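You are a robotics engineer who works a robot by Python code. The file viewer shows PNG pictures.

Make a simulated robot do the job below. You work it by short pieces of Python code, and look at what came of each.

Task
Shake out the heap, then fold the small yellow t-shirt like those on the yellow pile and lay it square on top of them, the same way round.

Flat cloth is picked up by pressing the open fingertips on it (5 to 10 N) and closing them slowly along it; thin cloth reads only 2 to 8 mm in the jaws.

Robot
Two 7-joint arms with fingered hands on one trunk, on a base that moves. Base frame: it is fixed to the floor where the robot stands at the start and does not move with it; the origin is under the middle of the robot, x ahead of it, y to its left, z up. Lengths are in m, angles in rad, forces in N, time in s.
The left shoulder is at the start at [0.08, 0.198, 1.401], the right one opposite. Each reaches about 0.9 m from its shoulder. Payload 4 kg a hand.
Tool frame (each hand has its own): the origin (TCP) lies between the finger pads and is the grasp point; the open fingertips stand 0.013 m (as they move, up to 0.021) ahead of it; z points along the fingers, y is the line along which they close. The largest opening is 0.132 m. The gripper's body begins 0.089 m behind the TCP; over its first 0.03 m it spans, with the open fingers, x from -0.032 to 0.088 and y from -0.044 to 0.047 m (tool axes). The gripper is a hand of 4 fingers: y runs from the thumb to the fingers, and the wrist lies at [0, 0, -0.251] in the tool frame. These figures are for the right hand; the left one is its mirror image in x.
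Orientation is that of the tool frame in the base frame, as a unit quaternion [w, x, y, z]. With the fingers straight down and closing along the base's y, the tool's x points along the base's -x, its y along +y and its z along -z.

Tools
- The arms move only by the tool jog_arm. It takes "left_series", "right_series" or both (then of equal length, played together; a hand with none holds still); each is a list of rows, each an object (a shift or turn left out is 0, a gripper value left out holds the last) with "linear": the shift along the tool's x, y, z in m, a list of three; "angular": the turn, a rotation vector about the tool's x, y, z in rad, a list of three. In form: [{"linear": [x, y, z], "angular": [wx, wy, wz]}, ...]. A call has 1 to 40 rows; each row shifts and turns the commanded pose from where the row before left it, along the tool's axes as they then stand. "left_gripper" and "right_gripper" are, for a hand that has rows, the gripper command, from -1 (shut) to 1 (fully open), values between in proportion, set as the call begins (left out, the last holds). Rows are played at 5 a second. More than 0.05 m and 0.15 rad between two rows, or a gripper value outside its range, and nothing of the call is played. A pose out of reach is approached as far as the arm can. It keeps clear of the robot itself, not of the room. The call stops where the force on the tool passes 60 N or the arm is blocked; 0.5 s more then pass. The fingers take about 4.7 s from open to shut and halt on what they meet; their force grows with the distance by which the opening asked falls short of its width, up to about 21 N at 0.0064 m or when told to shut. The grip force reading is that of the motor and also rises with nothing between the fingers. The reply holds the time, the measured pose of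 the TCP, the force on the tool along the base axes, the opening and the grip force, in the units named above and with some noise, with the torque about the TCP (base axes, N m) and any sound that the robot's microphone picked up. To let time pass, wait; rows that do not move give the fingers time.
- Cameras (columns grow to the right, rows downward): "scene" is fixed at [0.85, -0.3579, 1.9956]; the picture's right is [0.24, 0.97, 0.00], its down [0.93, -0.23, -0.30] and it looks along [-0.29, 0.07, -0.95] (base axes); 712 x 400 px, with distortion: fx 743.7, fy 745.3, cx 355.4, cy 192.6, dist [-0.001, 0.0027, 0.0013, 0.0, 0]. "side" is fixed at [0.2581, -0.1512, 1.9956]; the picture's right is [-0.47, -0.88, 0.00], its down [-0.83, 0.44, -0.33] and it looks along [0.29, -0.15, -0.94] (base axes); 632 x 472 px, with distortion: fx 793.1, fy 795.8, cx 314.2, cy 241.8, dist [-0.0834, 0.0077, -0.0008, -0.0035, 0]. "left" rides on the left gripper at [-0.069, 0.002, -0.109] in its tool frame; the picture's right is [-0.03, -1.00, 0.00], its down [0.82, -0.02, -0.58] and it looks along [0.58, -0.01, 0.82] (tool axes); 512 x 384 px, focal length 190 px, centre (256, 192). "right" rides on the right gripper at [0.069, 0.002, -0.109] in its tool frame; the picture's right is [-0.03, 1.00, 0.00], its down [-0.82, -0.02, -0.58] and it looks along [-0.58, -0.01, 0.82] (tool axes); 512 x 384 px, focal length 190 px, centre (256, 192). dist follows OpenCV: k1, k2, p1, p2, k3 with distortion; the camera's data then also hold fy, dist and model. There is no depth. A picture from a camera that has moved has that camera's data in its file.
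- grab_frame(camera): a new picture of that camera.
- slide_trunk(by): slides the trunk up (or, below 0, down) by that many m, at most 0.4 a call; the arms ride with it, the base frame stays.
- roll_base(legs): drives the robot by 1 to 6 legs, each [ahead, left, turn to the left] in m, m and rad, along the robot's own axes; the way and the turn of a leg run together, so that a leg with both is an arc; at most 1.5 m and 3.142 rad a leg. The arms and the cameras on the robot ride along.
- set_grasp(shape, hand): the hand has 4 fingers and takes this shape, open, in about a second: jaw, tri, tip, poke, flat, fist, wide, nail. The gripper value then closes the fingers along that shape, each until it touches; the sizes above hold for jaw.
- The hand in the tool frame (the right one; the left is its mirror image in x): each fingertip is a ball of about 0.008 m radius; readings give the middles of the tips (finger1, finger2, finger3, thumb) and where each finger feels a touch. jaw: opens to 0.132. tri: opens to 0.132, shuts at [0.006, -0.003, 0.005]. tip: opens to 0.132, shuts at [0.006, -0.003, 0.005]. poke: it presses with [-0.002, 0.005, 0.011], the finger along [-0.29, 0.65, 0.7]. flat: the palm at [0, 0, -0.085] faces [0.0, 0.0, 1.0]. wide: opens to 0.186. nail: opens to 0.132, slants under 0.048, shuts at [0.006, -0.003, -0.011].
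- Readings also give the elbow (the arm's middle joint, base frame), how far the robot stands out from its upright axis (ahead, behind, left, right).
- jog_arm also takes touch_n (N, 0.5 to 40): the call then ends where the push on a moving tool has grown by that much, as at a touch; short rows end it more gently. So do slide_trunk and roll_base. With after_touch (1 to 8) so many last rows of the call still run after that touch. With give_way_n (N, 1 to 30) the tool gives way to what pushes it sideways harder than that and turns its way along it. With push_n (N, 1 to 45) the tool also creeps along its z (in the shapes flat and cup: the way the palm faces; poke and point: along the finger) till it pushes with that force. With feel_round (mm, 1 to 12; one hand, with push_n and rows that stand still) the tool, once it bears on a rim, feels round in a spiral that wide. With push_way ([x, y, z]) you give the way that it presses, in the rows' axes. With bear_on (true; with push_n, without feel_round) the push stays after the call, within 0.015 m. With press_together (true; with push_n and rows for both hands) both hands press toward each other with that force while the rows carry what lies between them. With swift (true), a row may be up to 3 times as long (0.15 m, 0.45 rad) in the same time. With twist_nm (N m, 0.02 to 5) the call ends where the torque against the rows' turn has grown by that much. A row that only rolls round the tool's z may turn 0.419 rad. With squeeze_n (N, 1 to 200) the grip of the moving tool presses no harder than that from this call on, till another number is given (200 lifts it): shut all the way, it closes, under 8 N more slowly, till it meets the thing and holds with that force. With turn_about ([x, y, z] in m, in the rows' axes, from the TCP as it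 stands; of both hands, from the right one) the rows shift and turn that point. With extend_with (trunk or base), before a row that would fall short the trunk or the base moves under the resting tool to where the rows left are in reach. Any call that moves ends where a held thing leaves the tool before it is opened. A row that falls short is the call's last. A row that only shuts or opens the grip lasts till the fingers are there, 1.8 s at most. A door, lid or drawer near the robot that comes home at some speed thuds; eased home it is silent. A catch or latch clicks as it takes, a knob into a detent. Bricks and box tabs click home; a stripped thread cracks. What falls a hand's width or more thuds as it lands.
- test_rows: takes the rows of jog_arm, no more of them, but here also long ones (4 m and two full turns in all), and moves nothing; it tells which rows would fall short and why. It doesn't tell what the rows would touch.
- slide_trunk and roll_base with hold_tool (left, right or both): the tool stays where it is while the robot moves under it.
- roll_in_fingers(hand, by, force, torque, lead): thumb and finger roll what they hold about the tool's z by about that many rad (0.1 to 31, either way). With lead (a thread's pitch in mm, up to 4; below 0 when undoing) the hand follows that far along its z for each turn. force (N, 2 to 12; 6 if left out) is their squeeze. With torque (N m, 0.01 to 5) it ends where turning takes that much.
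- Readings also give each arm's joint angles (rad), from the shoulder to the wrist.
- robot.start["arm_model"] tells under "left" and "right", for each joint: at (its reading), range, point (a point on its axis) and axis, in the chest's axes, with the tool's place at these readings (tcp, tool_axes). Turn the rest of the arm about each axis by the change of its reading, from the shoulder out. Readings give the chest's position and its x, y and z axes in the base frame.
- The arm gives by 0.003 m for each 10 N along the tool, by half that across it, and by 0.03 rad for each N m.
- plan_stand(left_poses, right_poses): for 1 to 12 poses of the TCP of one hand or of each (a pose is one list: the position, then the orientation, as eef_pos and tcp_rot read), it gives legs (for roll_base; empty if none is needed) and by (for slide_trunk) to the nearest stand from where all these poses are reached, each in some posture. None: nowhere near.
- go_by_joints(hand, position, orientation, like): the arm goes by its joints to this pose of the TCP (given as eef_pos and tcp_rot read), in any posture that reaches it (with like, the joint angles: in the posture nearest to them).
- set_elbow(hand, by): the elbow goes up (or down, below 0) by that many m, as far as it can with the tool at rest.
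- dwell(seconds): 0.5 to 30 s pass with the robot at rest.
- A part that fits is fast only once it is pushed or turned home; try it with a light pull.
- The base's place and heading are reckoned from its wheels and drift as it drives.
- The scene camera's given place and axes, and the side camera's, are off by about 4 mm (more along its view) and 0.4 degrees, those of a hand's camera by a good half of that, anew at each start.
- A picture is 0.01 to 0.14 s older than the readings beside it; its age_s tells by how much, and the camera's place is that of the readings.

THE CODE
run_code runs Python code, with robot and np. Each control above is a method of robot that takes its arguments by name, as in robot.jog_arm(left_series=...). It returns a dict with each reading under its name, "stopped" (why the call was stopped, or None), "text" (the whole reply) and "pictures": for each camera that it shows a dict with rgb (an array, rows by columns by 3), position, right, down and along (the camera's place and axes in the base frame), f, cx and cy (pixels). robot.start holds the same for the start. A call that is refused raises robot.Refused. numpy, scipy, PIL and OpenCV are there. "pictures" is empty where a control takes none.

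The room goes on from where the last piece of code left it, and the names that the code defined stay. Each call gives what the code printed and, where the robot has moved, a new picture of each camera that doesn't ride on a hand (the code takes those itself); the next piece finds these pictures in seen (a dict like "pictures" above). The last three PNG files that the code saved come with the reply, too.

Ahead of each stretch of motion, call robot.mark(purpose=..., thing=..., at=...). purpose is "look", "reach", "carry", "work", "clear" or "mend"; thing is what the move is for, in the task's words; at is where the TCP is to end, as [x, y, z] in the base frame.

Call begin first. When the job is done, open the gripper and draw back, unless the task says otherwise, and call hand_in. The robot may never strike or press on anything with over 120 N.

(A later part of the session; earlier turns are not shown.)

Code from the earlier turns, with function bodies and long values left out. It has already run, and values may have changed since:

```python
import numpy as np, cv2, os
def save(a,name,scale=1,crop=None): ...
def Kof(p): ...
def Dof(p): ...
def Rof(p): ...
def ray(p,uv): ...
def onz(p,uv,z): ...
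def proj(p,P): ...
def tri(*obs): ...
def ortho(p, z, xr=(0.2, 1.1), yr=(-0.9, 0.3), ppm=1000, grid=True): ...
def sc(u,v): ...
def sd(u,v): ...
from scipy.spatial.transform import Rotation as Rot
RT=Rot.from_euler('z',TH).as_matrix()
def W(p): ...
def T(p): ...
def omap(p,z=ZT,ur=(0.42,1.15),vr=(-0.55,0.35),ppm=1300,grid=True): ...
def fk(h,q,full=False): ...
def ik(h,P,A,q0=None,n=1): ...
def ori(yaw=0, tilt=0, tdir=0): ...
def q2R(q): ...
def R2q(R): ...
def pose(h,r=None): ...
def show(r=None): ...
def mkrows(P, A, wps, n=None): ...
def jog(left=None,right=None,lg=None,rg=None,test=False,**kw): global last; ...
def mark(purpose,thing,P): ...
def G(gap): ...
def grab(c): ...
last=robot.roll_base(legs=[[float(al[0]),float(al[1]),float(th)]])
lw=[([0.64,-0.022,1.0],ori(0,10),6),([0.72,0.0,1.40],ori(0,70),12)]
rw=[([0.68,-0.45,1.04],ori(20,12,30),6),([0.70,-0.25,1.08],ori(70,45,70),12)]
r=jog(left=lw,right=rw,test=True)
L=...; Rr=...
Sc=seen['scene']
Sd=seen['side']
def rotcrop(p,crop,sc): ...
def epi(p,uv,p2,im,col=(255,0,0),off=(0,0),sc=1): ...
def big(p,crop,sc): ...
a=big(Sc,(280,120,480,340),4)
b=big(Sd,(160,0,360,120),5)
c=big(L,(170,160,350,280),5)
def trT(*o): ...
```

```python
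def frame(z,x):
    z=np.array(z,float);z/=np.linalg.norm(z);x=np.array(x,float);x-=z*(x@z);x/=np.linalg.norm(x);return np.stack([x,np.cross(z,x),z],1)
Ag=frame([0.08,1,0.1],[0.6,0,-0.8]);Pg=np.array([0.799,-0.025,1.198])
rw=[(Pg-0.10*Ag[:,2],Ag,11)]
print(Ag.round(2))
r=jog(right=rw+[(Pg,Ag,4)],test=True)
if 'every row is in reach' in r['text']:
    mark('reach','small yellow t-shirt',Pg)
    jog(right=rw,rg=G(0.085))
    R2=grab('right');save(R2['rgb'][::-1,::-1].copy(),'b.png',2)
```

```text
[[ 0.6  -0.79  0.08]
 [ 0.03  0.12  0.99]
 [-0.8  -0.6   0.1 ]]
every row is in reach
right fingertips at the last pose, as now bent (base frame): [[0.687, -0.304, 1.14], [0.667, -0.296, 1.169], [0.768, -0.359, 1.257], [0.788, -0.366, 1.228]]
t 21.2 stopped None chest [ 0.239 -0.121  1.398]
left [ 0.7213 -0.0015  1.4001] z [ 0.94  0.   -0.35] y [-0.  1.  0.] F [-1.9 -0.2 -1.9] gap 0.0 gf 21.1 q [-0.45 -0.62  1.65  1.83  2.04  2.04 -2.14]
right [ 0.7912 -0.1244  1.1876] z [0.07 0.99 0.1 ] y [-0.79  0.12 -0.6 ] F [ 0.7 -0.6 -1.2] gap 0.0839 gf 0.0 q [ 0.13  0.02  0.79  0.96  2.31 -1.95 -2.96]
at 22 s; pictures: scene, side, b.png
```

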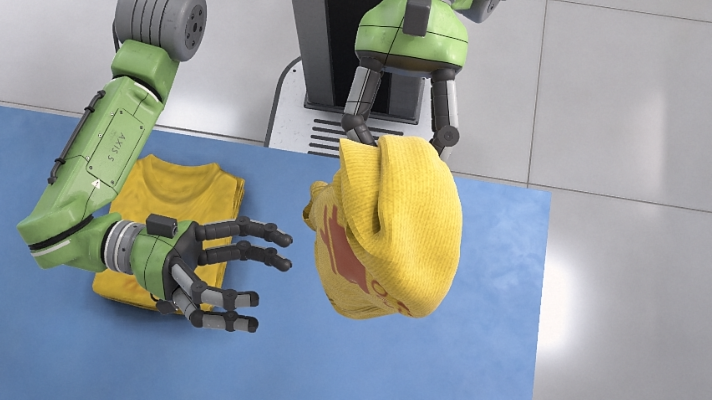

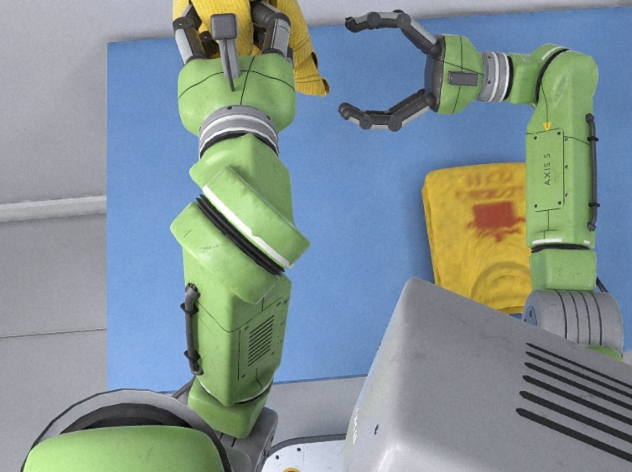

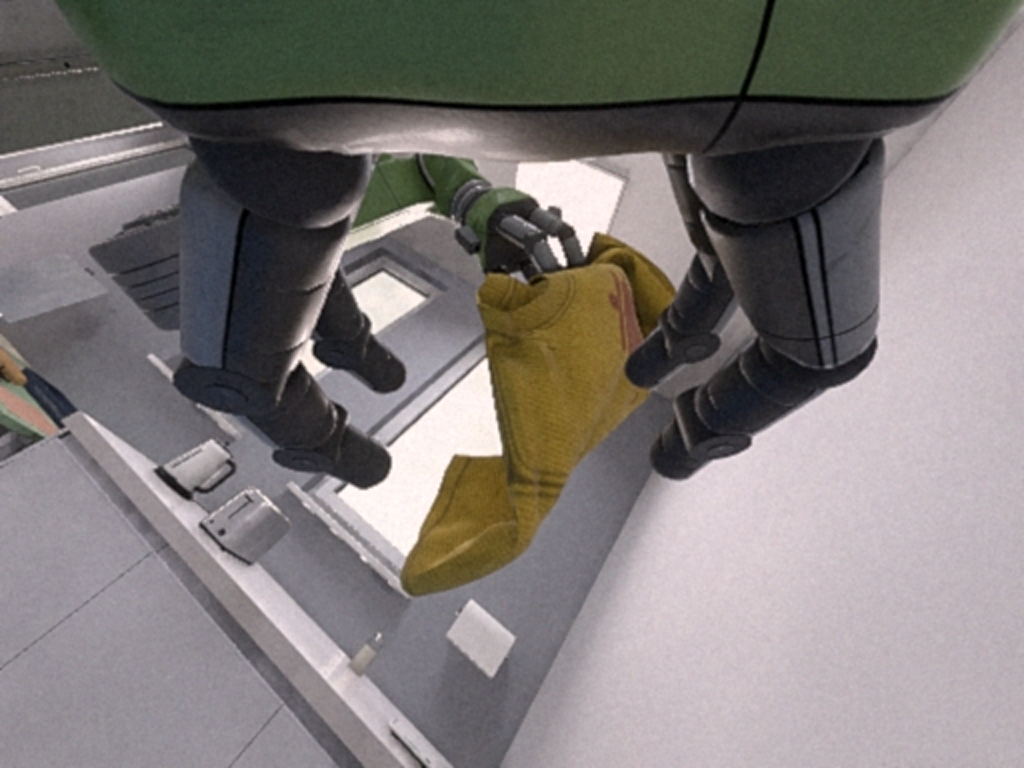

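```python
Sc=seen['scene'];Sd=seen['side']
def ro(u,v): return (511-(u-.5)/2,383-(v-.5)/2)
a=big(Sc,(280,160,440,340),5)
for uv,col in((ro(510,485),(255,0,0)),(ro(500,420),(0,255,0)),(ro(560,485),(0,0,255)),(ro(483,300),(255,0,255))):
    epi(R2,uv,Sc,a,col,(280,160),5)
b=rotcrop(R2,(190,100,350,310),4.29)
P,A=pose('right')
for d in(0.06,0.08,0.1,0.12):
  for yy in(-0.05,0,0.05):
   for xx in(-0.018,0.018):
    u,v=proj(R2,W(P+A@[xx,yy,d]))[0];cv2.circle(b,(int((511-u-190)*4.29),int((383-v-100)*4.29)),3,(255,0,0) if d==0.1 else (0,0,255),-1)
save(np.hstack([a,b[:900]]),'a.png')
print(trT((R2,ro(510,485)),(Rr,(244,272))),trT((R2,ro(455,457)),(Rr,(296.5,283))),trT((R2,ro(410,590)),(Rr,(276,236))))
```

```text
(array([ 0.799, -0.06 ,  1.187]), 0.0015) (array([0.732, 0.06 , 1.229]), 0.0003) (array([0.772, 0.056, 1.135]), 0.0019)
at 22 s; pictures: a.png
```

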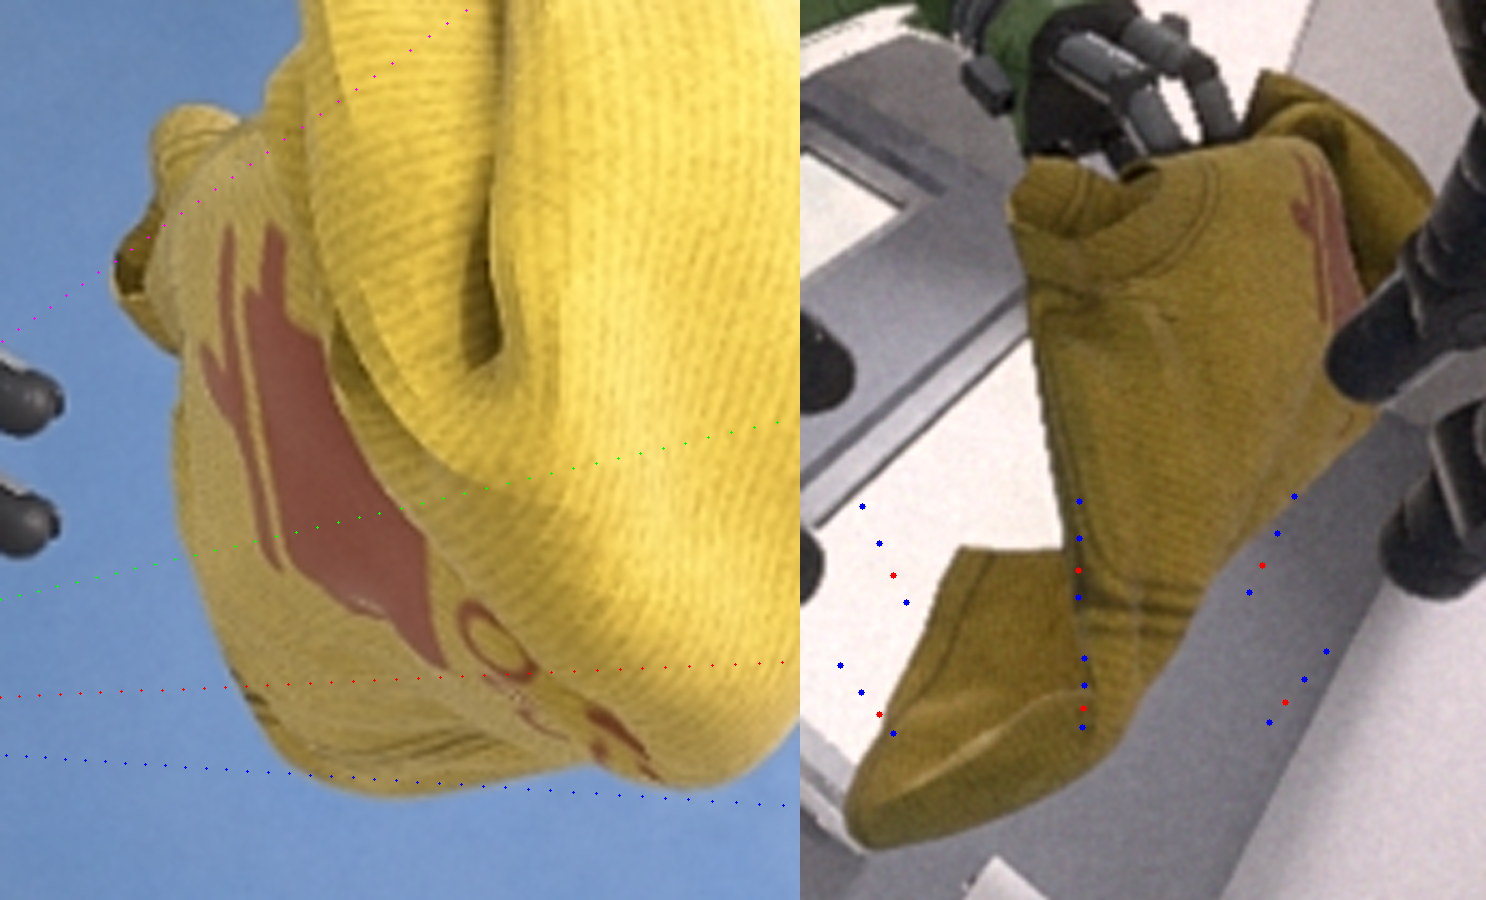

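```python
P,A=pose('right');Pg=P+A@[-0.016,-0.007,0.094]
mark('reach','small yellow t-shirt',Pg)
jog(right=[(Pg,A,5)])
P,A=pose('right')
jog(right=[(P,None,1)],rg=-1)
print(last['right_fingertips'])
R3=grab('right');save(R3['rgb'][::-1,::-1].copy(),'b.png',2)
```

```text
t 23.2 stopped None chest [ 0.24  -0.121  1.396]
left [ 7.2130e-01 -1.4000e-03  1.4003e+00] z [ 0.94  0.   -0.35] y [-0.  1.  0.] F [-1.5 -1.  -2.2] gap 0.0 gf 20.8 q [-0.45 -0.62  1.66  1.82  2.04  2.05 -2.14]
right [ 0.7944 -0.032   1.2139] z [0.08 0.99 0.1 ] y [-0.79  0.12 -0.59] F [ 1.5 -0.4 -1.5] gap 0.0839 gf 0.1 q [-0.07  0.03  0.8   1.03  2.13 -1.66 -3.01]
t 27.6 stopped None chest [ 0.24  -0.121  1.396]
left [ 0.7217 -0.0015  1.4   ] z [ 0.94  0.   -0.35] y [-0.  1.  0.] F [-1.8 -1.  -2.2] gap 0.0 gf 21.0 q [-0.45 -0.62  1.66  1.82  2.04  2.05 -2.14]
right [ 0.7947 -0.0323  1.2136] z [0.08 0.99 0.1 ] y [-0.79  0.12 -0.59] F [ 1.   0.1 -2.7] gap 0.0 gf 21.2 q [-0.07  0.03  0.8   1.03  2.13 -1.67 -3.02]
[[0.0186, 0.0077, 0.0059], [-0.0187, 0.007, 0.0061], [-0.0179, -0.0075, 0.0061], [0.0184, -0.0037, 0.0054]]
at 28 s; pictures: scene, side, b.png
```

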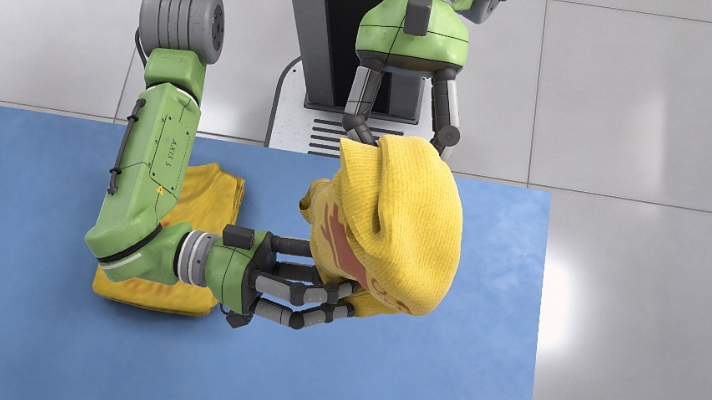

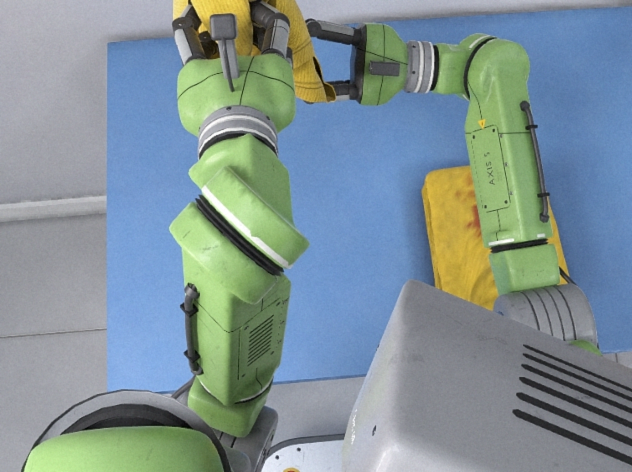

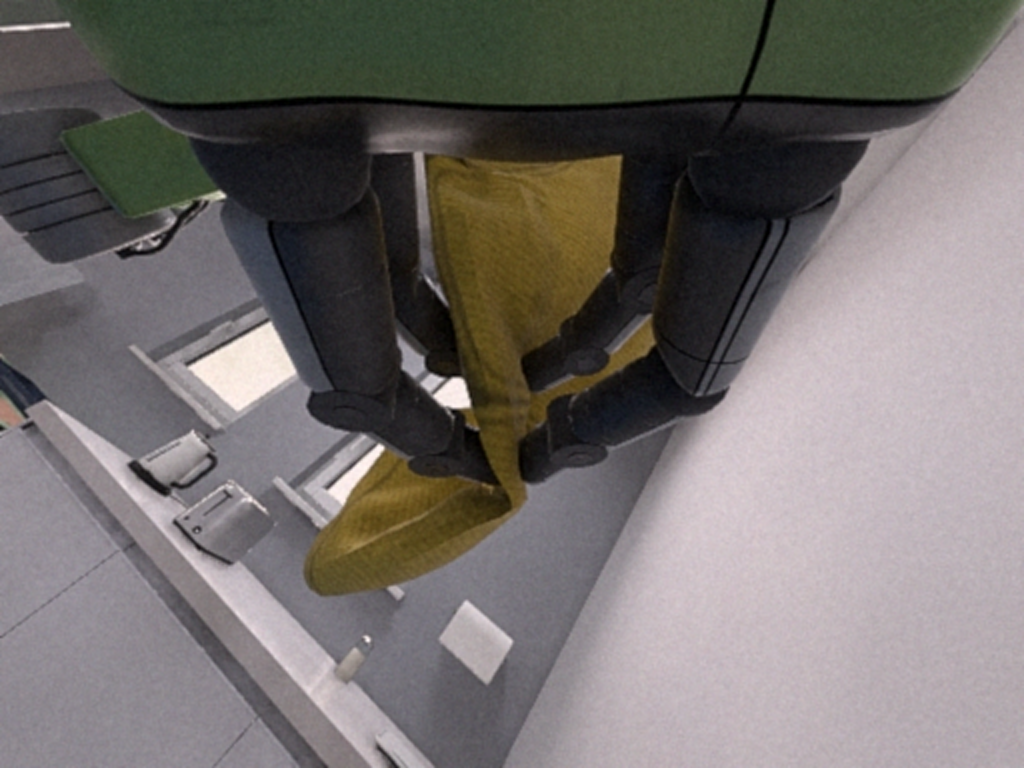

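```python
def ang(A,B): return np.linalg.norm(Rot.from_matrix(A.T@B).as_rotvec())
def chest():
    return T(last['chest position']),RT.T@np.array(last['chest axes']).T
def sim(h,wps,q=None,step=2):
    # rough joint preview
    c,C=chest();P,A=pose(h);q=np.array(last[h+'_joint angles']) if q is None else q
    for Q,B,k in wps:
        B=A if B is None else B;rv=Rot.from_matrix(A.T@B).as_rotvec();em=0;n=max(1,k//step)
        for i in range(1,n+1):
            p=P+(np.array(Q)-P)*i/n;a=A@Rot.from_rotvec(rv*i/n).as_matrix()
            e,q=ik(h,C.T@(p-c),C.T@a,q);em=max(em,e)
        print(h,np.round(Q,2),'err %.3f'%em,q.round(2),'rad/row %.3f'%(np.linalg.norm(rv)/k),'m/row %.3f'%(np.linalg.norm(np.array(Q)-P)/k))
        P=np.array(Q,float);A=B
    return q
Pl,Al=pose('left');Pr,Ar=pose('right')
lw=[(Pl,Al,6),([0.66,0.06,1.38],ori(20,60,0),4),([0.68,0.20,1.22],ori(85,50,-30),10),([0.70,0.24,1.08],ori(105,78,-75),8)]
rw=[(Pr,Ar,9),([0.78,-0.10,1.30],ori(80,72,65),8),([0.74,-0.12,1.41],ori(80,60,45),5),([0.74,-0.12,1.41],None,6)]
sim('left',lw);sim('right',rw)
r=jog(left=lw,right=rw,test=True)
```

```text
left [ 0.72 -0.    1.4 ] err 0.000 [-0.45 -0.61  1.66  1.81  2.03  2.05 -2.14] rad/row 0.000 m/row 0.000
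left [0.66 0.06 1.38] err 0.000 [-0.16 -0.62  1.66  2.02  1.86  2.69 -2.35] rad/row 0.098 m/row 0.022
left [0.68 0.2  1.22] err 0.000 [ 0.83 -0.23  1.01  1.82  2.86  2.86 -1.46] rad/row 0.142 m/row 0.021
left [0.7  0.24 1.08] err 0.060 [ 0.86  0.34  1.    0.03  2.86  2.86 -1.75] rad/row 0.141 m/row 0.018
right [ 0.79 -0.03  1.21] err 0.000 [-0.07  0.06  0.73  1.07  2.13 -1.67 -3.  ] rad/row 0.000 m/row 0.000
right [ 0.78 -0.1   1.3 ] err 0.000 [ 0.01 -0.23  1.27  1.35  1.62 -1.84 -1.92] rad/row 0.085 m/row 0.014
right [ 0.74 -0.12  1.41] err 0.000 [-0.15 -0.15  1.66  1.33  1.42 -2.33 -1.5 ] rad/row 0.086 m/row 0.024
right [ 0.74 -0.12  1.41] err 0.000 [-0.15 -0.15  1.66  1.33  1.42 -2.33 -1.5 ] rad/row 0.000 m/row 0.000
left hand would fall short: row 22, 24, 26, 28 (row 22: joint 5, 6 at its end (1 is at the shoulder); short by 0.02 m and 0.157 rad; the last pose is in reach with the trunk moved by -0.45 m; with extend_with the robot looks for a place from which the rows are in reach)
left fingertips at the last pose, as now bent (base frame): [[0.724, -0.055, 1.061], [0.727, -0.062, 1.096], [0.746, -0.065, 1.096], [0.744, -0.057, 1.061]]
right fingertips at the last pose, as now bent (base frame): [[0.631, -0.405, 1.391], [0.637, -0.381, 1.417], [0.645, -0.39, 1.424], [0.637, -0.413, 1.397]]
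at 29 s; pictures: scene, side
```

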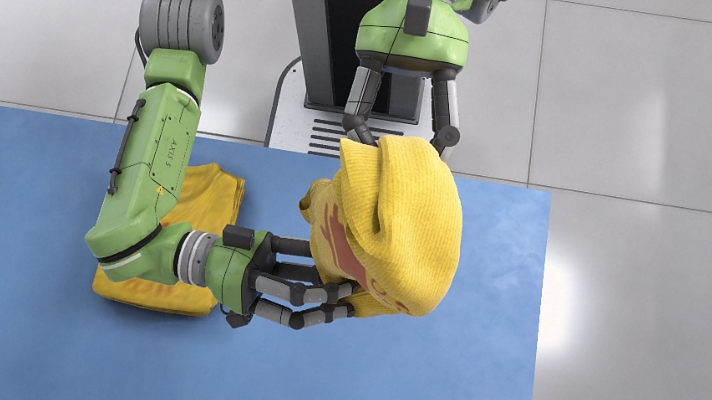

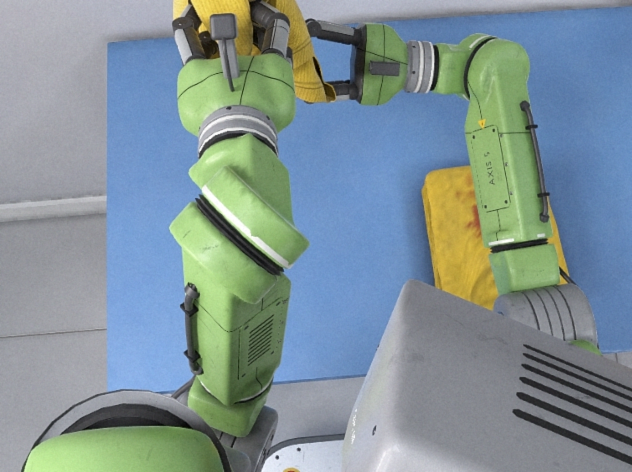

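```python
c,C=chest()
for pos in([0.70,0.2,1.08],[0.74,0.05,1.12]):
  for az in(-90,-70,-50,-30):
    for tilt in(45,60,75,90):
        out=[]
        for q0 in([0.5,-0.3,1.1,1.2,2.3,2.3,-1.0],[0.3,-0.3,1.1,1.2,-2.0,2.0,1.0],[0.3,-0.3,1.1,1.2,1.0,-2.3,0.]):
            e,q=ik('left',C.T@(np.array(pos)-c),C.T@ori(az+180,tilt,az),q0);out.append('%.3f %s'%(e,q.round(1)))
        print(pos,az,tilt,' | '.join(out))
```

```text
[0.7, 0.2, 1.08] -90 45 0.005 [ 0.7  0.1  1.5  0.   2.5  2.9 -1.7] | 0.148 [ 0.7 -0.2  1.7  0.  -2.9  2.1 -1.2] | 0.006 [ 0.7  0.1  1.5  0.   2.  -2.9 -2.3]
[0.7, 0.2, 1.08] -90 60 0.031 [ 0.7  0.1  1.3  0.   2.7  2.9 -1.7] | 0.136 [ 0.7  0.5 -0.2  1.6 -2.9  2.6 -1. ] | 0.031 [ 0.7  0.1  1.3  0.   2.2 -2.9 -2.3]
[0.7, 0.2, 1.08] -90 75 0.060 [ 0.7  0.3  1.   0.   2.9  2.9 -1.8] | 0.106 [ 0.7  0.5 -0.2  1.5 -2.9  2.8 -1.1] | 0.055 [ 0.7  0.3  1.1  0.   2.4 -2.9 -2.3]
[0.7, 0.2, 1.08] -90 90 0.048 [ 0.7  1.4 -0.5  0.   2.9  2.9 -2.1] | 0.091 [ 0.7  0.5 -0.2  1.3 -2.8  2.9 -1.3] | 0.078 [ 0.7  0.3  0.9  0.   2.6 -2.9 -2.3]
[0.7, 0.2, 1.08] -70 45 0.000 [ 0.7 -0.2  1.4  0.7  2.7  2.9 -1.3] | 0.099 [ 0.7 -0.3  1.7  0.2 -2.9  2.1 -1. ] | 0.000 [ 0.7 -0.2  1.4  0.7  2.1 -2.9 -1.9]
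[0.7, 0.2, 1.08] -70 60 0.013 [ 0.8 -0.1  1.4  0.5  2.9  2.9 -1.4] | 0.056 [ 0.8 -0.2  1.7  0.  -2.9  2.3 -1.1] | 0.000 [ 0.8 -0.1  1.2  0.7  2.4 -2.9 -1.9]
[0.7, 0.2, 1.08] -70 75 0.061 [ 0.9  0.   1.4  0.   2.9  2.9 -1.7] | 0.032 [ 0.8  0.4 -0.2  1.6 -2.9  2.7 -1. ] | 0.000 [ 0.9 -0.1  1.2  0.5  2.6 -2.9 -2. ]
[0.7, 0.2, 1.08] -70 90 0.084 [ 0.9  1.3 -0.5  0.   2.9  2.9 -2.1] | 0.011 [ 0.9  0.4 -0.1  1.3 -2.8  2.9 -1.2] | 0.003 [ 0.9  0.1  1.2  0.   2.7 -2.9 -2.2]
[0.7, 0.2, 1.08] -50 45 0.000 [ 0.8 -0.2  0.8  1.6  2.9  2.7 -0.8] | 0.060 [ 0.8 -0.7  1.7  0.8 -2.9  2.  -0.6] | 0.000 [ 0.8 -0.2  0.9  1.4  2.  -2.7 -1.6]
[0.7, 0.2, 1.08] -50 60 0.056 [ 0.8 -0.1  0.6  1.6  2.9  2.9 -0.9] | 0.002 [ 0.9 -0.6  1.7  0.6 -2.9  2.2 -0.8] | 0.000 [ 0.9 -0.2  0.8  1.4  2.1 -2.5 -1.9]
[0.7, 0.2, 1.08] -50 75 0.119 [ 1.  -0.3  1.7  0.1  2.9  2.9 -1.5] | 0.000 [ 0.9 -0.3  0.8  1.2 -2.7  2.4 -0.7] | 0.000 [ 0.9 -0.2  0.7  1.3  2.2 -2.4 -2.1]
[0.7, 0.2, 1.08] -50 90 0.166 [ 1.1 -0.3  1.6  0.   2.9  2.9 -1.7] | 0.000 [ 0.9 -0.2  0.6  1.2 -2.4  2.3 -0.8] | 0.000 [ 0.9 -0.2  0.7  1.2  2.4 -2.3 -2.2]
[0.7, 0.2, 1.08] -30 45 0.010 [ 0.7  0.2 -0.2  2.4  2.9  2.6 -0.3] | 0.034 [ 0.8 -1.   1.7  1.1 -2.9  1.8 -0.2] | 0.000 [ 0.7 -0.4  0.8  1.7  1.6 -2.3 -1.6]
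[0.7, 0.2, 1.08] -30 60 0.077 [ 0.8  0.3 -0.2  2.4  2.9  2.8 -0.5] | 0.000 [ 0.9 -0.6  1.1  1.5 -2.8  2.  -0.2] | 0.000 [ 0.9 -0.4  0.8  1.7  1.7 -2.1 -1.9]
[0.7, 0.2, 1.08] -30 75 0.147 [ 0.9  0.3 -0.2  2.4  2.9  2.9 -0.5] | 0.000 [ 0.9 -0.6  0.9  1.5 -2.4  1.9 -0.3] | 0.000 [ 0.9 -0.5  0.7  1.6  1.9 -1.9 -2.2]
[0.7, 0.2, 1.08] -30 90 0.222 [ 0.9  0.3 -0.2  2.4  2.9  2.9 -0.4] | 0.000 [ 1.  -0.5  0.8  1.4 -2.1  1.8 -0.5] | 0.000 [ 1.  -0.5  0.6  1.5  2.1 -1.8 -2.5]
[0.74, 0.05, 1.12] -90 45 0.000 [ 0.3 -0.1  1.4  0.6  2.7  2.9 -1.3] | 0.099 [ 0.3 -0.1  1.7  0.  -2.9  2.1 -0.9] | 0.000 [ 0.3 -0.1  1.4  0.6  2.2 -2.9 -1.8]
[0.74, 0.05, 1.12] -90 60 0.021 [ 0.4 -0.   1.4  0.3  2.9  2.9 -1.4] | 0.051 [ 0.4 -0.1  1.7  0.  -2.9  2.3 -1. ] | 0.000 [ 0.4 -0.1  1.3  0.6  2.4 -2.9 -1.8]
[0.74, 0.05, 1.12] -90 75 0.077 [ 0.4  0.1  1.4  0.   2.9  2.9 -1.6] | 0.019 [ 0.5  0.5 -0.2  1.6 -2.9  2.8 -0.9] | 0.000 [ 0.5  0.   1.   0.7  2.7 -2.9 -1.8]
[0.74, 0.05, 1.12] -90 90 0.144 [ 0.5  0.3  1.1  0.   2.9  2.9 -1.7] | 0.000 [ 0.5  0.2  0.4  1.  -2.8  2.8 -1.1] | 0.000 [ 0.5  0.1  0.7  0.8  2.9 -2.8 -1.8]
[0.74, 0.05, 1.12] -70 45 0.000 [ 0.4 -0.1  1.   1.4  2.9  2.7 -0.7] | 0.064 [ 0.4 -0.6  1.7  0.8 -2.9  2.1 -0.5] | 0.000 [ 0.4 -0.2  1.   1.4  2.1 -2.7 -1.5]
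[0.74, 0.05, 1.12] -70 60 0.058 [ 0.4  0.   0.6  1.6  2.9  2.9 -0.8] | 0.000 [ 0.5 -0.5  1.7  0.6 -2.9  2.2 -0.7] | 0.000 [ 0.5 -0.2  0.9  1.4  2.1 -2.5 -1.8]
[0.74, 0.05, 1.12] -70 75 0.131 [ 0.6 -0.2  1.7  0.2  2.9  2.9 -1.3] | 0.000 [ 0.5 -0.2  0.9  1.3 -2.6  2.3 -0.6] | 0.000 [ 0.5 -0.2  0.8  1.3  2.2 -2.3 -2. ]
[0.74, 0.05, 1.12] -70 90 0.185 [ 0.6 -0.2  1.6  0.   2.9  2.9 -1.6] | 0.000 [ 0.5 -0.2  0.7  1.2 -2.3  2.2 -0.6] | 0.000 [ 0.5 -0.2  0.7  1.2  2.4 -2.2 -2.2]
[0.74, 0.05, 1.12] -50 45 0.001 [ 0.3  0.1  0.2  2.2  2.9  2.6 -0.2] | 0.045 [ 0.4 -0.9  1.7  1.1 -2.9  1.8 -0.1] | 0.000 [ 0.3 -0.3  0.9  1.7  1.7 -2.4 -1.5]
[0.74, 0.05, 1.12] -50 60 0.069 [ 0.4  0.4 -0.2  2.4  2.9  2.8 -0.3] | 0.000 [ 0.4 -0.6  1.1  1.5 -2.8  2.  -0.1] | 0.000 [ 0.4 -0.4  0.8  1.7  1.7 -2.1 -1.8]
[0.74, 0.05, 1.12] -50 75 0.140 [ 0.4  0.4 -0.2  2.4  2.9  2.9 -0.3] | 0.000 [ 0.5 -0.5  0.9  1.5 -2.5  1.8 -0.2] | 0.000 [ 0.5 -0.4  0.7  1.7  1.9 -1.9 -2.1]
[0.74, 0.05, 1.12] -50 90 0.214 [ 0.4  0.4 -0.2  2.5  2.9  2.9 -0.2] | 0.000 [ 0.6 -0.5  0.8  1.4 -2.1  1.7 -0.3] | 0.000 [ 0.6 -0.4  0.7  1.6  2.1 -1.7 -2.4]
[0.74, 0.05, 1.12] -30 45 0.000 [ 0.2 -0.3  0.6  2.1  2.9  2.2  0.3] | 0.048 [ 0.3 -1.1  1.7  1.4 -2.9  1.5  0.3] | 0.000 [ 0.2 -0.4  0.9  1.9  1.2 -2.1 -1.4]
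[0.74, 0.05, 1.12] -30 60 0.054 [ 0.2  0.1 -0.1  2.6  2.9  2.1  0.5] | 0.000 [ 0.3 -0.8  1.1  1.8 -2.9  1.6  0.4] | 0.000 [ 0.3 -0.5  0.7  2.   1.2 -1.7 -1.7]
[0.74, 0.05, 1.12] -30 75 0.108 [-0.1 -0.2  0.   2.6  2.9  1.4  1. ] | 0.000 [ 0.4 -0.8  0.9  1.8 -2.4  1.3  0.2] | 0.000 [ 0.4 -0.6  0.6  2.   1.4 -1.4 -2.1]
[0.74, 0.05, 1.12] -30 90 0.039 [ 0.4 -1.2  1.7  0.8  2.2 -1.1  3. ] | 0.000 [ 0.4 -0.8  0.8  1.7 -2.   1.1 -0.1] | 0.000 [ 0.4 -0.6  0.5  1.9  1.7 -1.2 -2.6]
at 29 s; pictures: none, as the robot has not moved
```

```python
Pl,Al=pose('left');Pr,Ar=pose('right')
lw=[(Pl,Al,7),([0.67,0.05,1.38],ori(5,72,5),4),([0.70,0.24,1.30],ori(15,80,15),9)]
rw=[(Pr,Ar,9),([0.78,-0.10,1.30],ori(80,72,65),6),([0.75,-0.13,1.41],ori(80,60,45),5)]
q=sim('left',lw)
Pv=np.array([0.70,0.19,1.10]);Av=ori(125,75,-55)
e,q2=ik('left',C.T@(Pv-c),C.T@Av,[0.9,-0.2,0.7,1.3,2.2,-2.4,-2.1]);print(e,q2)
for t in np.linspace(0,1,9):
    p,a=fk('left',q+(q2-q)*t);print((c+C@p).round(2),(C@a)[:,2].round(2))
r=jog(left=lw,right=rw,test=True)
if 'every row is in reach' in r['text']:
    mark('work','heap',[0.75,-0.13,1.41])
    jog(left=lw,right=rw,lg=G(0.09))
    R3=grab('right');save(R3['rgb'][::-1,::-1].copy(),'b.png',2);L=grab('left');save(L['rgb'],'a.png',2)
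```

```text
left [ 0.72 -0.    1.4 ] err 0.000 [-0.45 -0.61  1.66  1.81  2.03  2.05 -2.14] rad/row 0.000 m/row 0.000
left [0.67 0.05 1.38] err 0.000 [-0.41 -0.8   1.49  2.2   1.99  2.04 -2.14] rad/row 0.024 m/row 0.019
left [0.7  0.24 1.3 ] err 0.010 [ 0.52 -0.22  0.45  2.57  2.86  1.71 -2.18] rad/row 0.025 m/row 0.023
1.0443214871263699e-05 [ 0.89556122 -0.18369457  0.77532978  1.27478609  2.36098862 -2.48009146
 -1.94831122]
[0.7  0.24 1.3 ] [ 0.94  0.28 -0.19]
[0.7  0.33 1.36] [0.83 0.55 0.1 ]
[0.68 0.38 1.42] [0.66 0.63 0.42]
[0.67 0.38 1.47] [0.53 0.49 0.69]
[0.68 0.33 1.49] [0.51 0.19 0.84]
[0.7  0.27 1.45] [ 0.57 -0.18  0.81]
[0.73 0.21 1.37] [ 0.65 -0.51  0.57]
[0.73 0.18 1.24] [ 0.66 -0.73  0.18]
[0.7  0.19 1.1 ] [ 0.55 -0.79 -0.26]
left hand would fall short: row 13, 14, 15 (row 13: the arm would meet the robot's body; short by 0.006 m and 0.0 rad; another posture of the arm reaches the last pose; with extend_with the robot looks for a place from which the rows are in reach)
left fingertips at the last pose, as now bent (base frame): [[0.748, -0.041, 1.317], [0.742, -0.044, 1.281], [0.739, -0.064, 1.281], [0.745, -0.061, 1.317]]
right fingertips at the last pose, as now bent (base frame): [[0.636, -0.418, 1.391], [0.643, -0.394, 1.417], [0.651, -0.403, 1.424], [0.642, -0.426, 1.397]]
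at 29 s; pictures: scene, side
```

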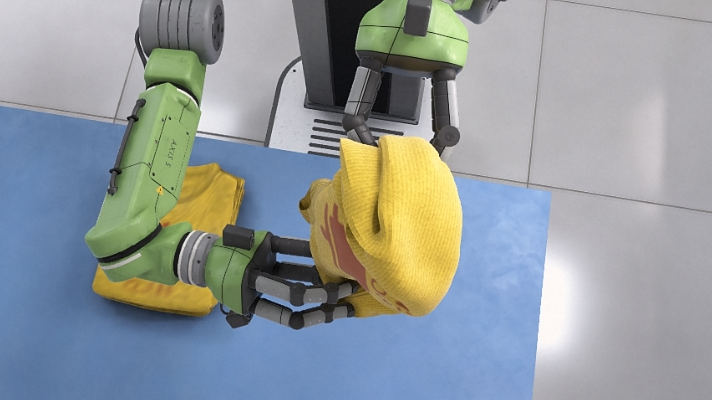

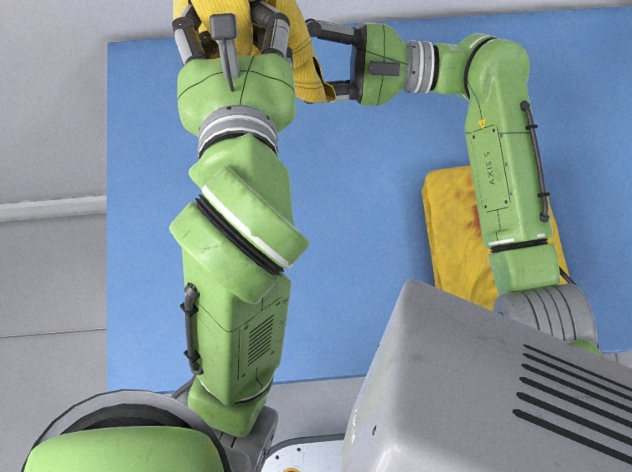

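```python
lw=[(Pl,Al,7),([0.70,0.06,1.41],ori(3,75,3),4),([0.76,0.22,1.40],ori(12,95,12),9)]
q=sim('left',lw)
for t in np.linspace(0,1,9):
    p,a=fk('left',q+(q2-q)*t);print((c+C@p).round(2),(C@a)[:,2].round(2))
r=jog(left=lw,right=rw,test=True)
if 'every row is in reach' in r['text']:
    mark('work','heap',[0.75,-0.13,1.41])
    jog(left=lw,right=rw,lg=G(0.09))
    R3=grab('right');save(R3['rgb'][::-1,::-1].copy(),'b.png',2);L=grab('left');save(L['rgb'],'a.png',2)
```

```text
left [ 0.72 -0.    1.4 ] err 0.000 [-0.45 -0.61  1.66  1.81  2.03  2.05 -2.14] rad/row 0.000 m/row 0.000
left [0.7  0.06 1.41] err 0.000 [-0.23 -0.67  1.54  2.06  2.21  2.01 -2.18] rad/row 0.027 m/row 0.017
left [0.76 0.22 1.4 ] err 0.005 [ 0.39  0.17  0.22  2.57  2.86  1.56 -2.06] rad/row 0.042 m/row 0.019
[0.76 0.22 1.4 ] [0.97 0.22 0.08]
[0.75 0.31 1.45] [0.82 0.46 0.34]
[0.72 0.35 1.5 ] [0.62 0.5  0.6 ]
[0.7  0.34 1.53] [0.48 0.34 0.81]
[0.7  0.3  1.52] [0.45 0.05 0.89]
[0.72 0.24 1.47] [ 0.51 -0.29  0.81]
[0.74 0.2  1.37] [ 0.61 -0.57  0.55]
[0.74 0.18 1.24] [ 0.64 -0.75  0.17]
[0.7  0.19 1.1 ] [ 0.55 -0.79 -0.26]
left hand would fall short: row 20 (row 20: joint 4, 5 at its end (1 is at the shoulder); short by 0.015 m and 0.035 rad; another posture of the arm reaches the last pose; with extend_with the robot looks for a place from which the rows are in reach)
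left fingertips at the last pose, as now bent (base frame): [[0.791, -0.083, 1.418], [0.794, -0.087, 1.383], [0.79, -0.107, 1.383], [0.788, -0.102, 1.419]]
right fingertips at the last pose, as now bent (base frame): [[0.636, -0.418, 1.391], [0.643, -0.394, 1.417], [0.651, -0.403, 1.424], [0.642, -0.426, 1.397]]
at 29 s; pictures: scene, side
```

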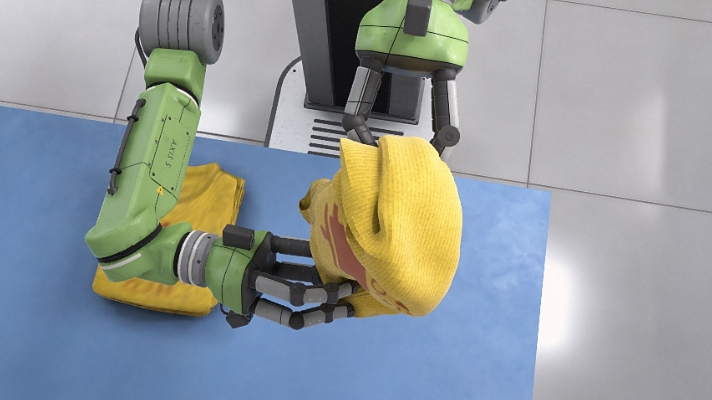

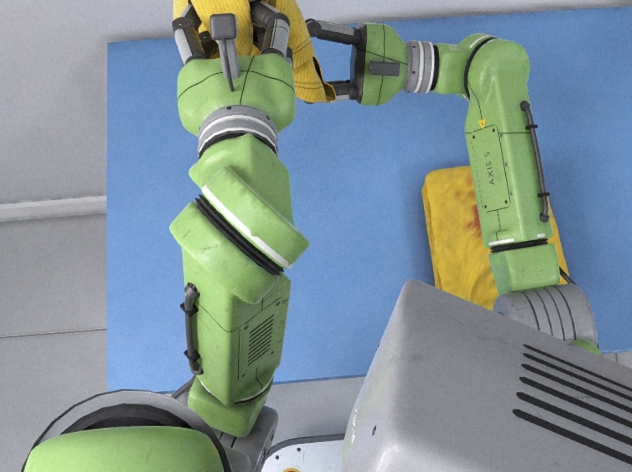

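```python
lw=[(Pl,Al,7),([0.71,0.06,1.405],ori(10,70,10),4),([0.71,0.23,1.39],ori(33,72,33),9)]
q=sim('left',lw)
r=jog(left=lw,right=rw,test=True)
if 'every row is in reach' in r['text']:
    mark('work','heap',[0.75,-0.13,1.41])
    jog(left=lw,right=rw,lg=G(0.09))
    R3=grab('right');save(R3['rgb'][::-1,::-1].copy(),'b.png',2);L=grab('left');save(L['rgb'],'a.png',2)
```

```text
left [ 0.72 -0.    1.4 ] err 0.000 [-0.45 -0.61  1.66  1.81  2.03  2.05 -2.14] rad/row 0.000 m/row 0.000
left [0.71 0.06 1.4 ] err 0.000 [-0.36 -0.63  1.66  1.87  1.92  2.11 -2.17] rad/row 0.043 m/row 0.016
left [0.71 0.23 1.39] err 0.000 [ 0.1  -0.55  1.52  1.88  2.05  1.98 -2.09] rad/row 0.045 m/row 0.019
every row is in reach
left fingertips at the last pose, as now bent (base frame): [[0.751, -0.051, 1.405], [0.741, -0.057, 1.371], [0.744, -0.077, 1.371], [0.754, -0.071, 1.405]]
right fingertips at the last pose, as now bent (base frame): [[0.636, -0.418, 1.391], [0.643, -0.394, 1.417], [0.651, -0.403, 1.424], [0.642, -0.426, 1.397]]
t 34.7 stopped None chest [ 0.24  -0.12   1.396]
left [0.7095 0.2291 1.3902] z [ 0.8   0.52 -0.31] y [-0.55  0.84 -0.01] F [-1.3 -0.3 -3.1] gap 0.0909 gf 0.0 q [ 0.11 -0.37  1.34  1.98  1.98  2.12 -2.2 ]
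right [ 0.7499 -0.1292  1.4099] z [ 0.61  0.61 -0.5 ] y [-0.78  0.37 -0.49] F [ 0.5 -2.  -1. ] gap 0.0 gf 21.3 q [-0.11 -0.15  1.68  1.28  1.44 -2.31 -1.54]
at 36 s; pictures: scene, side, b.png, a.png
```

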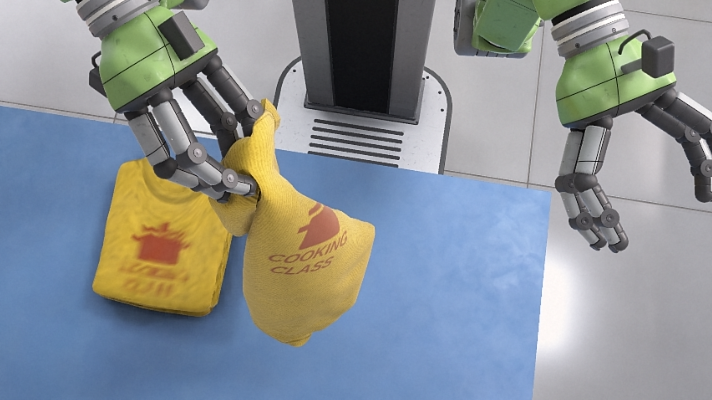

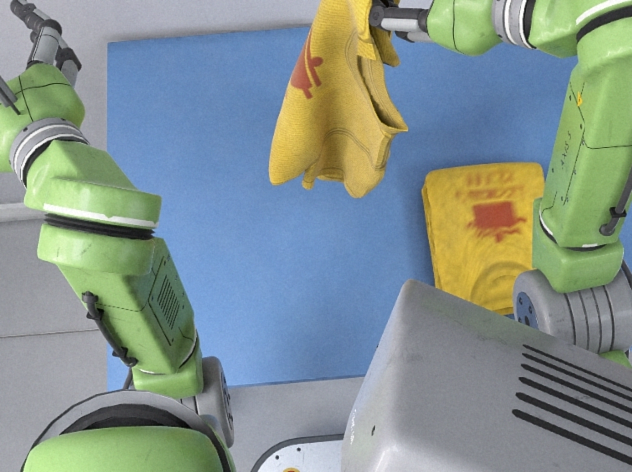

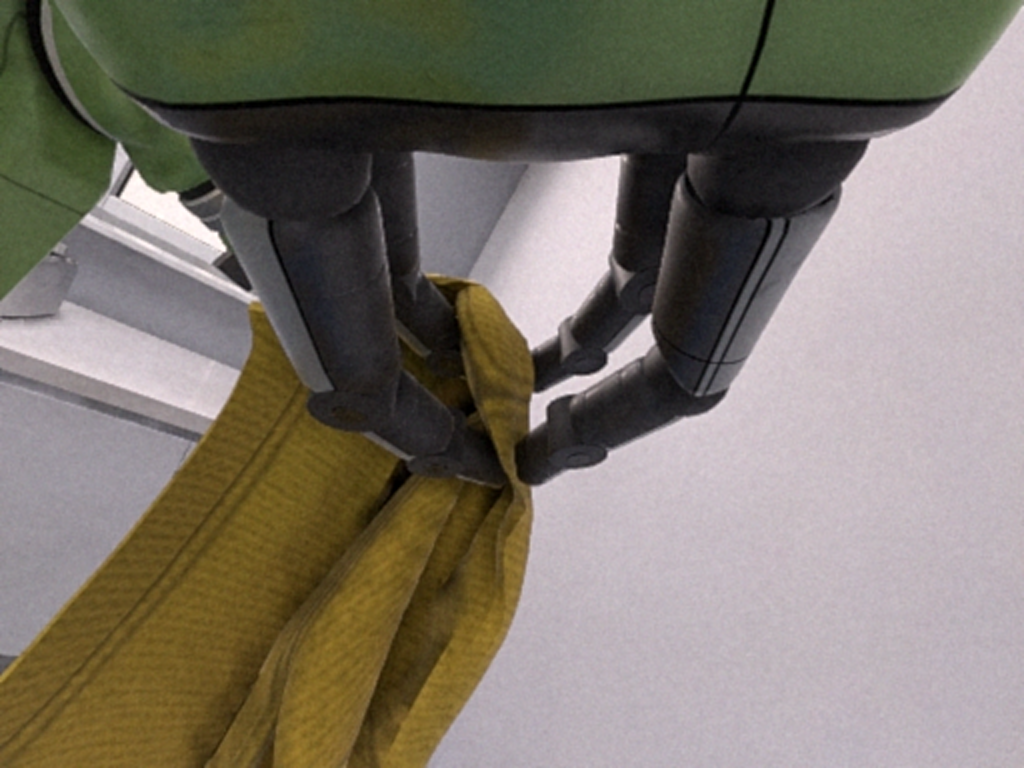

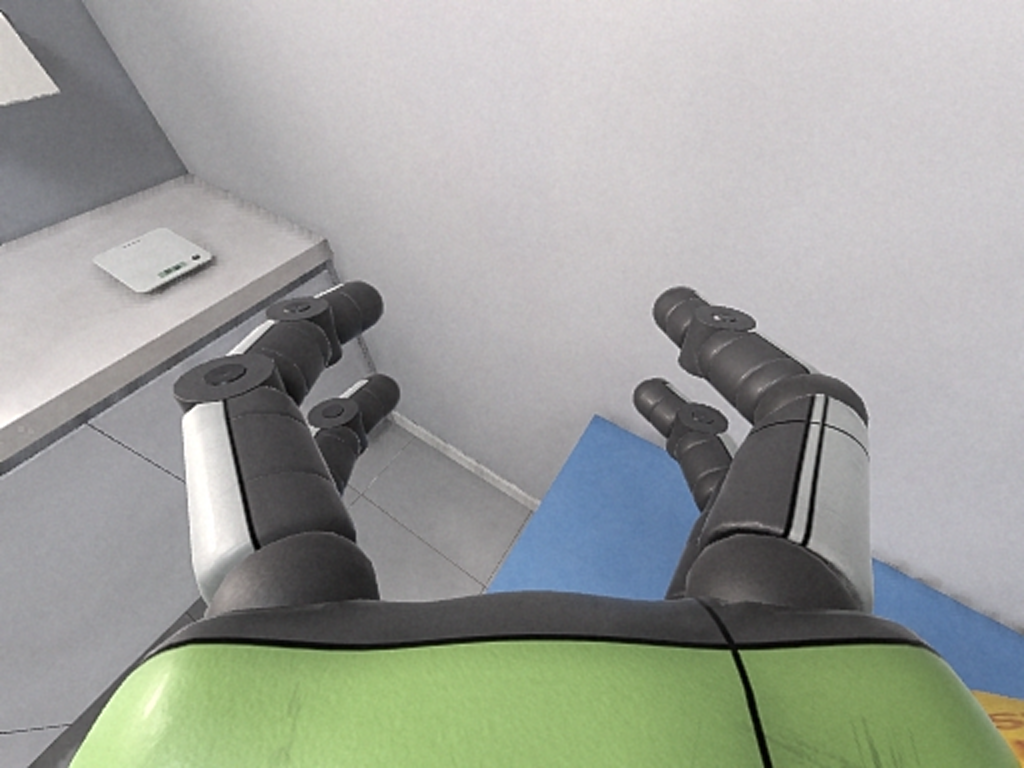

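```python
Sc=seen['scene'];Sd=seen['side']
a=big(Sc,(200,80,400,360),3.5);b=big(Sd,(250,0,430,210),4.667)
for uv,col in(((407,130),(255,0,0)),((384,168),(0,255,0)),((357,197),(0,0,255)),((272,183),(255,0,255))):
    epi(Sd,uv,Sc,a,col,(200,80),3.5)
    o,d=ray(Sd,uv);print(uv,[T(onz(Sd,uv,z)).round(3) for z in(1.0,1.1,1.2,1.3)])
save(np.hstack([a,b[:980]]),'a.png')
print(trT((Sd,(407,130)),(Sc,(265,99))),trT((Sd,(407,130)),(R3,ro(252,303))),trT((Sd,(272,183)),(Sc,(374,225))))
```

```text
(407, 130) [array([ 0.798, -0.211,  1.   ]), array([ 0.748, -0.194,  1.1  ]), array([ 0.697, -0.176,  1.2  ]), array([ 0.647, -0.159,  1.3  ])]
(384, 168) [array([ 0.743, -0.172,  1.   ]), array([ 0.698, -0.159,  1.1  ]), array([ 0.653, -0.145,  1.2  ]), array([ 0.608, -0.132,  1.3  ])]
(357, 197) [array([ 0.703, -0.131,  1.   ]), array([ 0.662, -0.121,  1.1  ]), array([ 0.621, -0.112,  1.2  ]), array([ 0.581, -0.103,  1.3  ])]
(272, 183) [array([ 0.733, -0.017,  1.   ]), array([ 0.689, -0.019,  1.1  ]), array([ 0.645, -0.021,  1.2  ]), array([ 0.602, -0.023,  1.3  ])]
(array([ 0.634, -0.144,  1.323]), 0.0106) (array([ 0.641, -0.14 ,  1.388]), 0.0352) (array([ 0.687, -0.015,  1.105]), 0.0039)
at 36 s; pictures: a.png
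```

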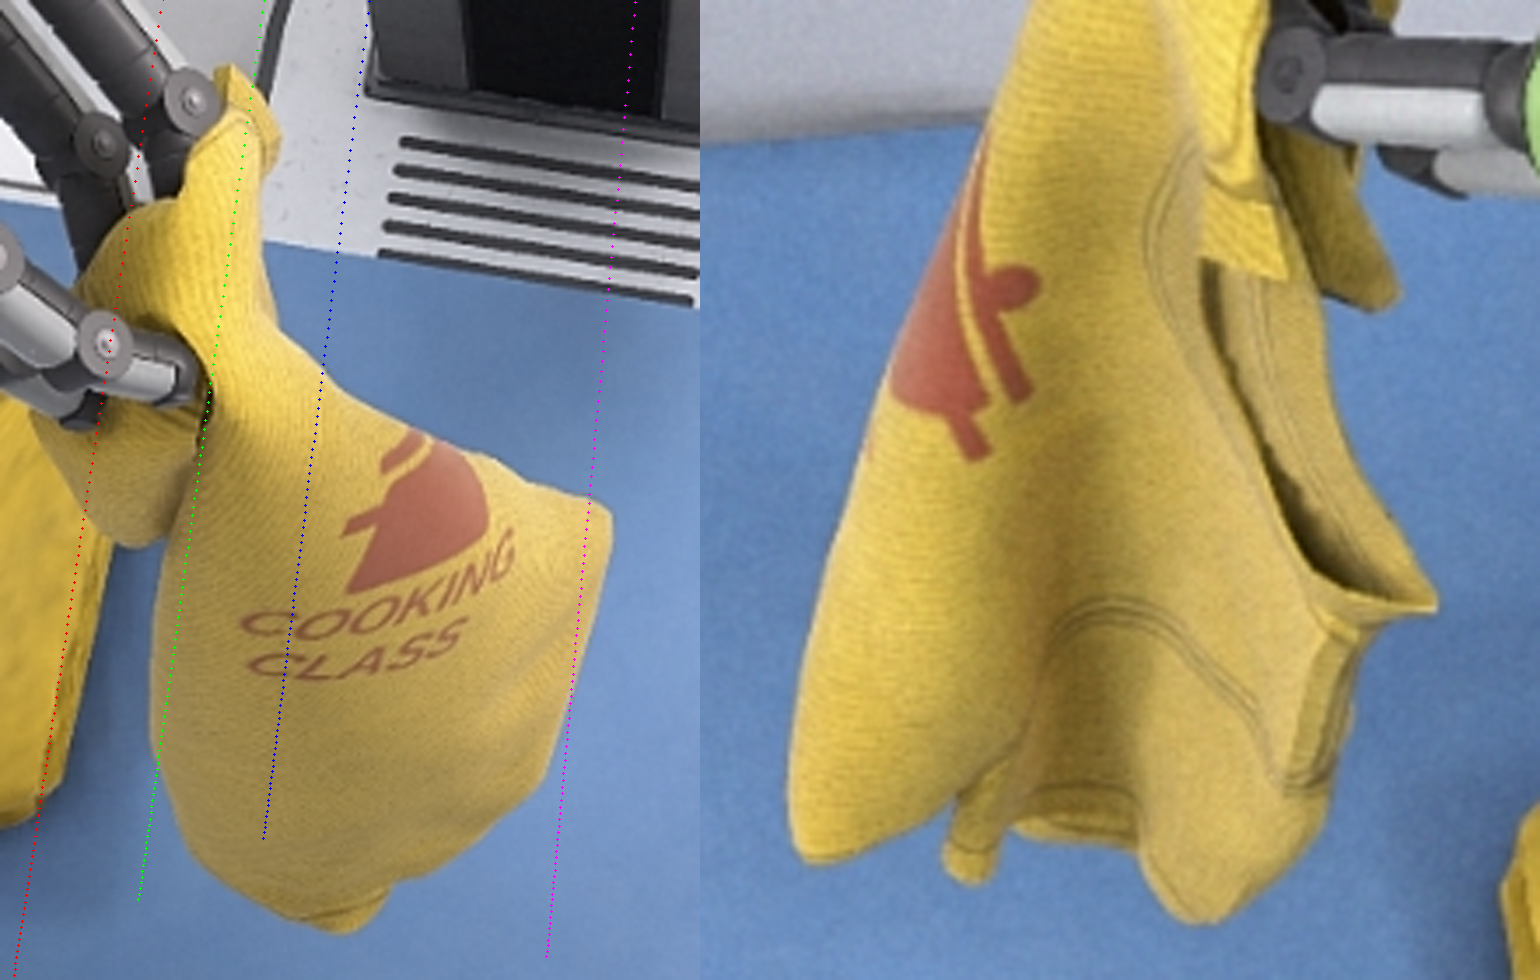

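```python
rw=[([0.80,-0.17,1.385],ori(70,48,-8),8)]
sim('right',rw)
r=jog(right=rw,test=True)
if 'every row is in reach' in r['text']:
    mark('work','small yellow t-shirt',rw[0][0])
    jog(right=rw)
    c,C=chest()
    Pv=np.array([0.68,0.08,1.10]);Av=ori(130,78,-50)
    e,q2=ik('left',C.T@(Pv-c),C.T@Av,[0.7,-0.2,0.7,1.3,2.2,-2.3,-2.1]);print(e,q2)
    q=np.array(last['left_joint angles'])
    for t in np.linspace(0,1,9):
        p,a=fk('left',q+(q2-q)*t);print((c+C@p).round(2),(C@a)[:,2].round(2))
    R3=grab('right');save(R3['rgb'][::-1,::-1].copy(),'b.png',2)
```

```text
right [ 0.8  -0.17  1.38] err 0.000 [-0.52  0.23  1.4   1.16  0.62 -2.7  -1.55] rad/row 0.098 m/row 0.009
every row is in reach
right fingertips at the last pose, as now bent (base frame): [[0.658, -0.482, 1.373], [0.681, -0.455, 1.381], [0.688, -0.463, 1.389], [0.662, -0.489, 1.382]]
t 38.2 stopped None chest [ 0.235 -0.115  1.397]
left [0.7055 0.2318 1.3907] z [ 0.8   0.52 -0.3 ] y [-0.54  0.84 -0.01] F [-1.9 -0.1 -1.5] gap 0.0909 gf 0.0 q [ 0.09 -0.37  1.34  1.98  1.96  2.11 -2.2 ]
right [ 0.7916 -0.1642  1.3901] z [ 0.73 -0.11 -0.67] y [-0.62  0.3  -0.73] F [-10.   11.2   8.9] gap 0.0 gf 20.7 q [-0.54  0.22  1.43  1.14  0.62 -2.73 -1.51]
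2.0214352911603966e-05 [ 0.71565249 -0.54621833  0.72583136  1.69940472  2.05519168 -2.03862889
 -2.16331158]
[0.7  0.23 1.39] [ 0.8   0.52 -0.3 ]
[0.69 0.31 1.43] [ 0.66  0.75 -0.02]
[0.69 0.34 1.48] [0.55 0.77 0.31]
[0.69 0.32 1.52] [0.53 0.6  0.6 ]
[0.72 0.27 1.51] [0.6  0.3  0.74]
[0.74 0.21 1.46] [ 0.72 -0.05  0.7 ]
[0.76 0.15 1.36] [ 0.79 -0.37  0.48]
[0.74 0.1  1.24] [ 0.77 -0.61  0.15]
[0.68 0.08 1.1 ] [ 0.63 -0.75 -0.21]
at 39 s; pictures: scene, side, b.png
```

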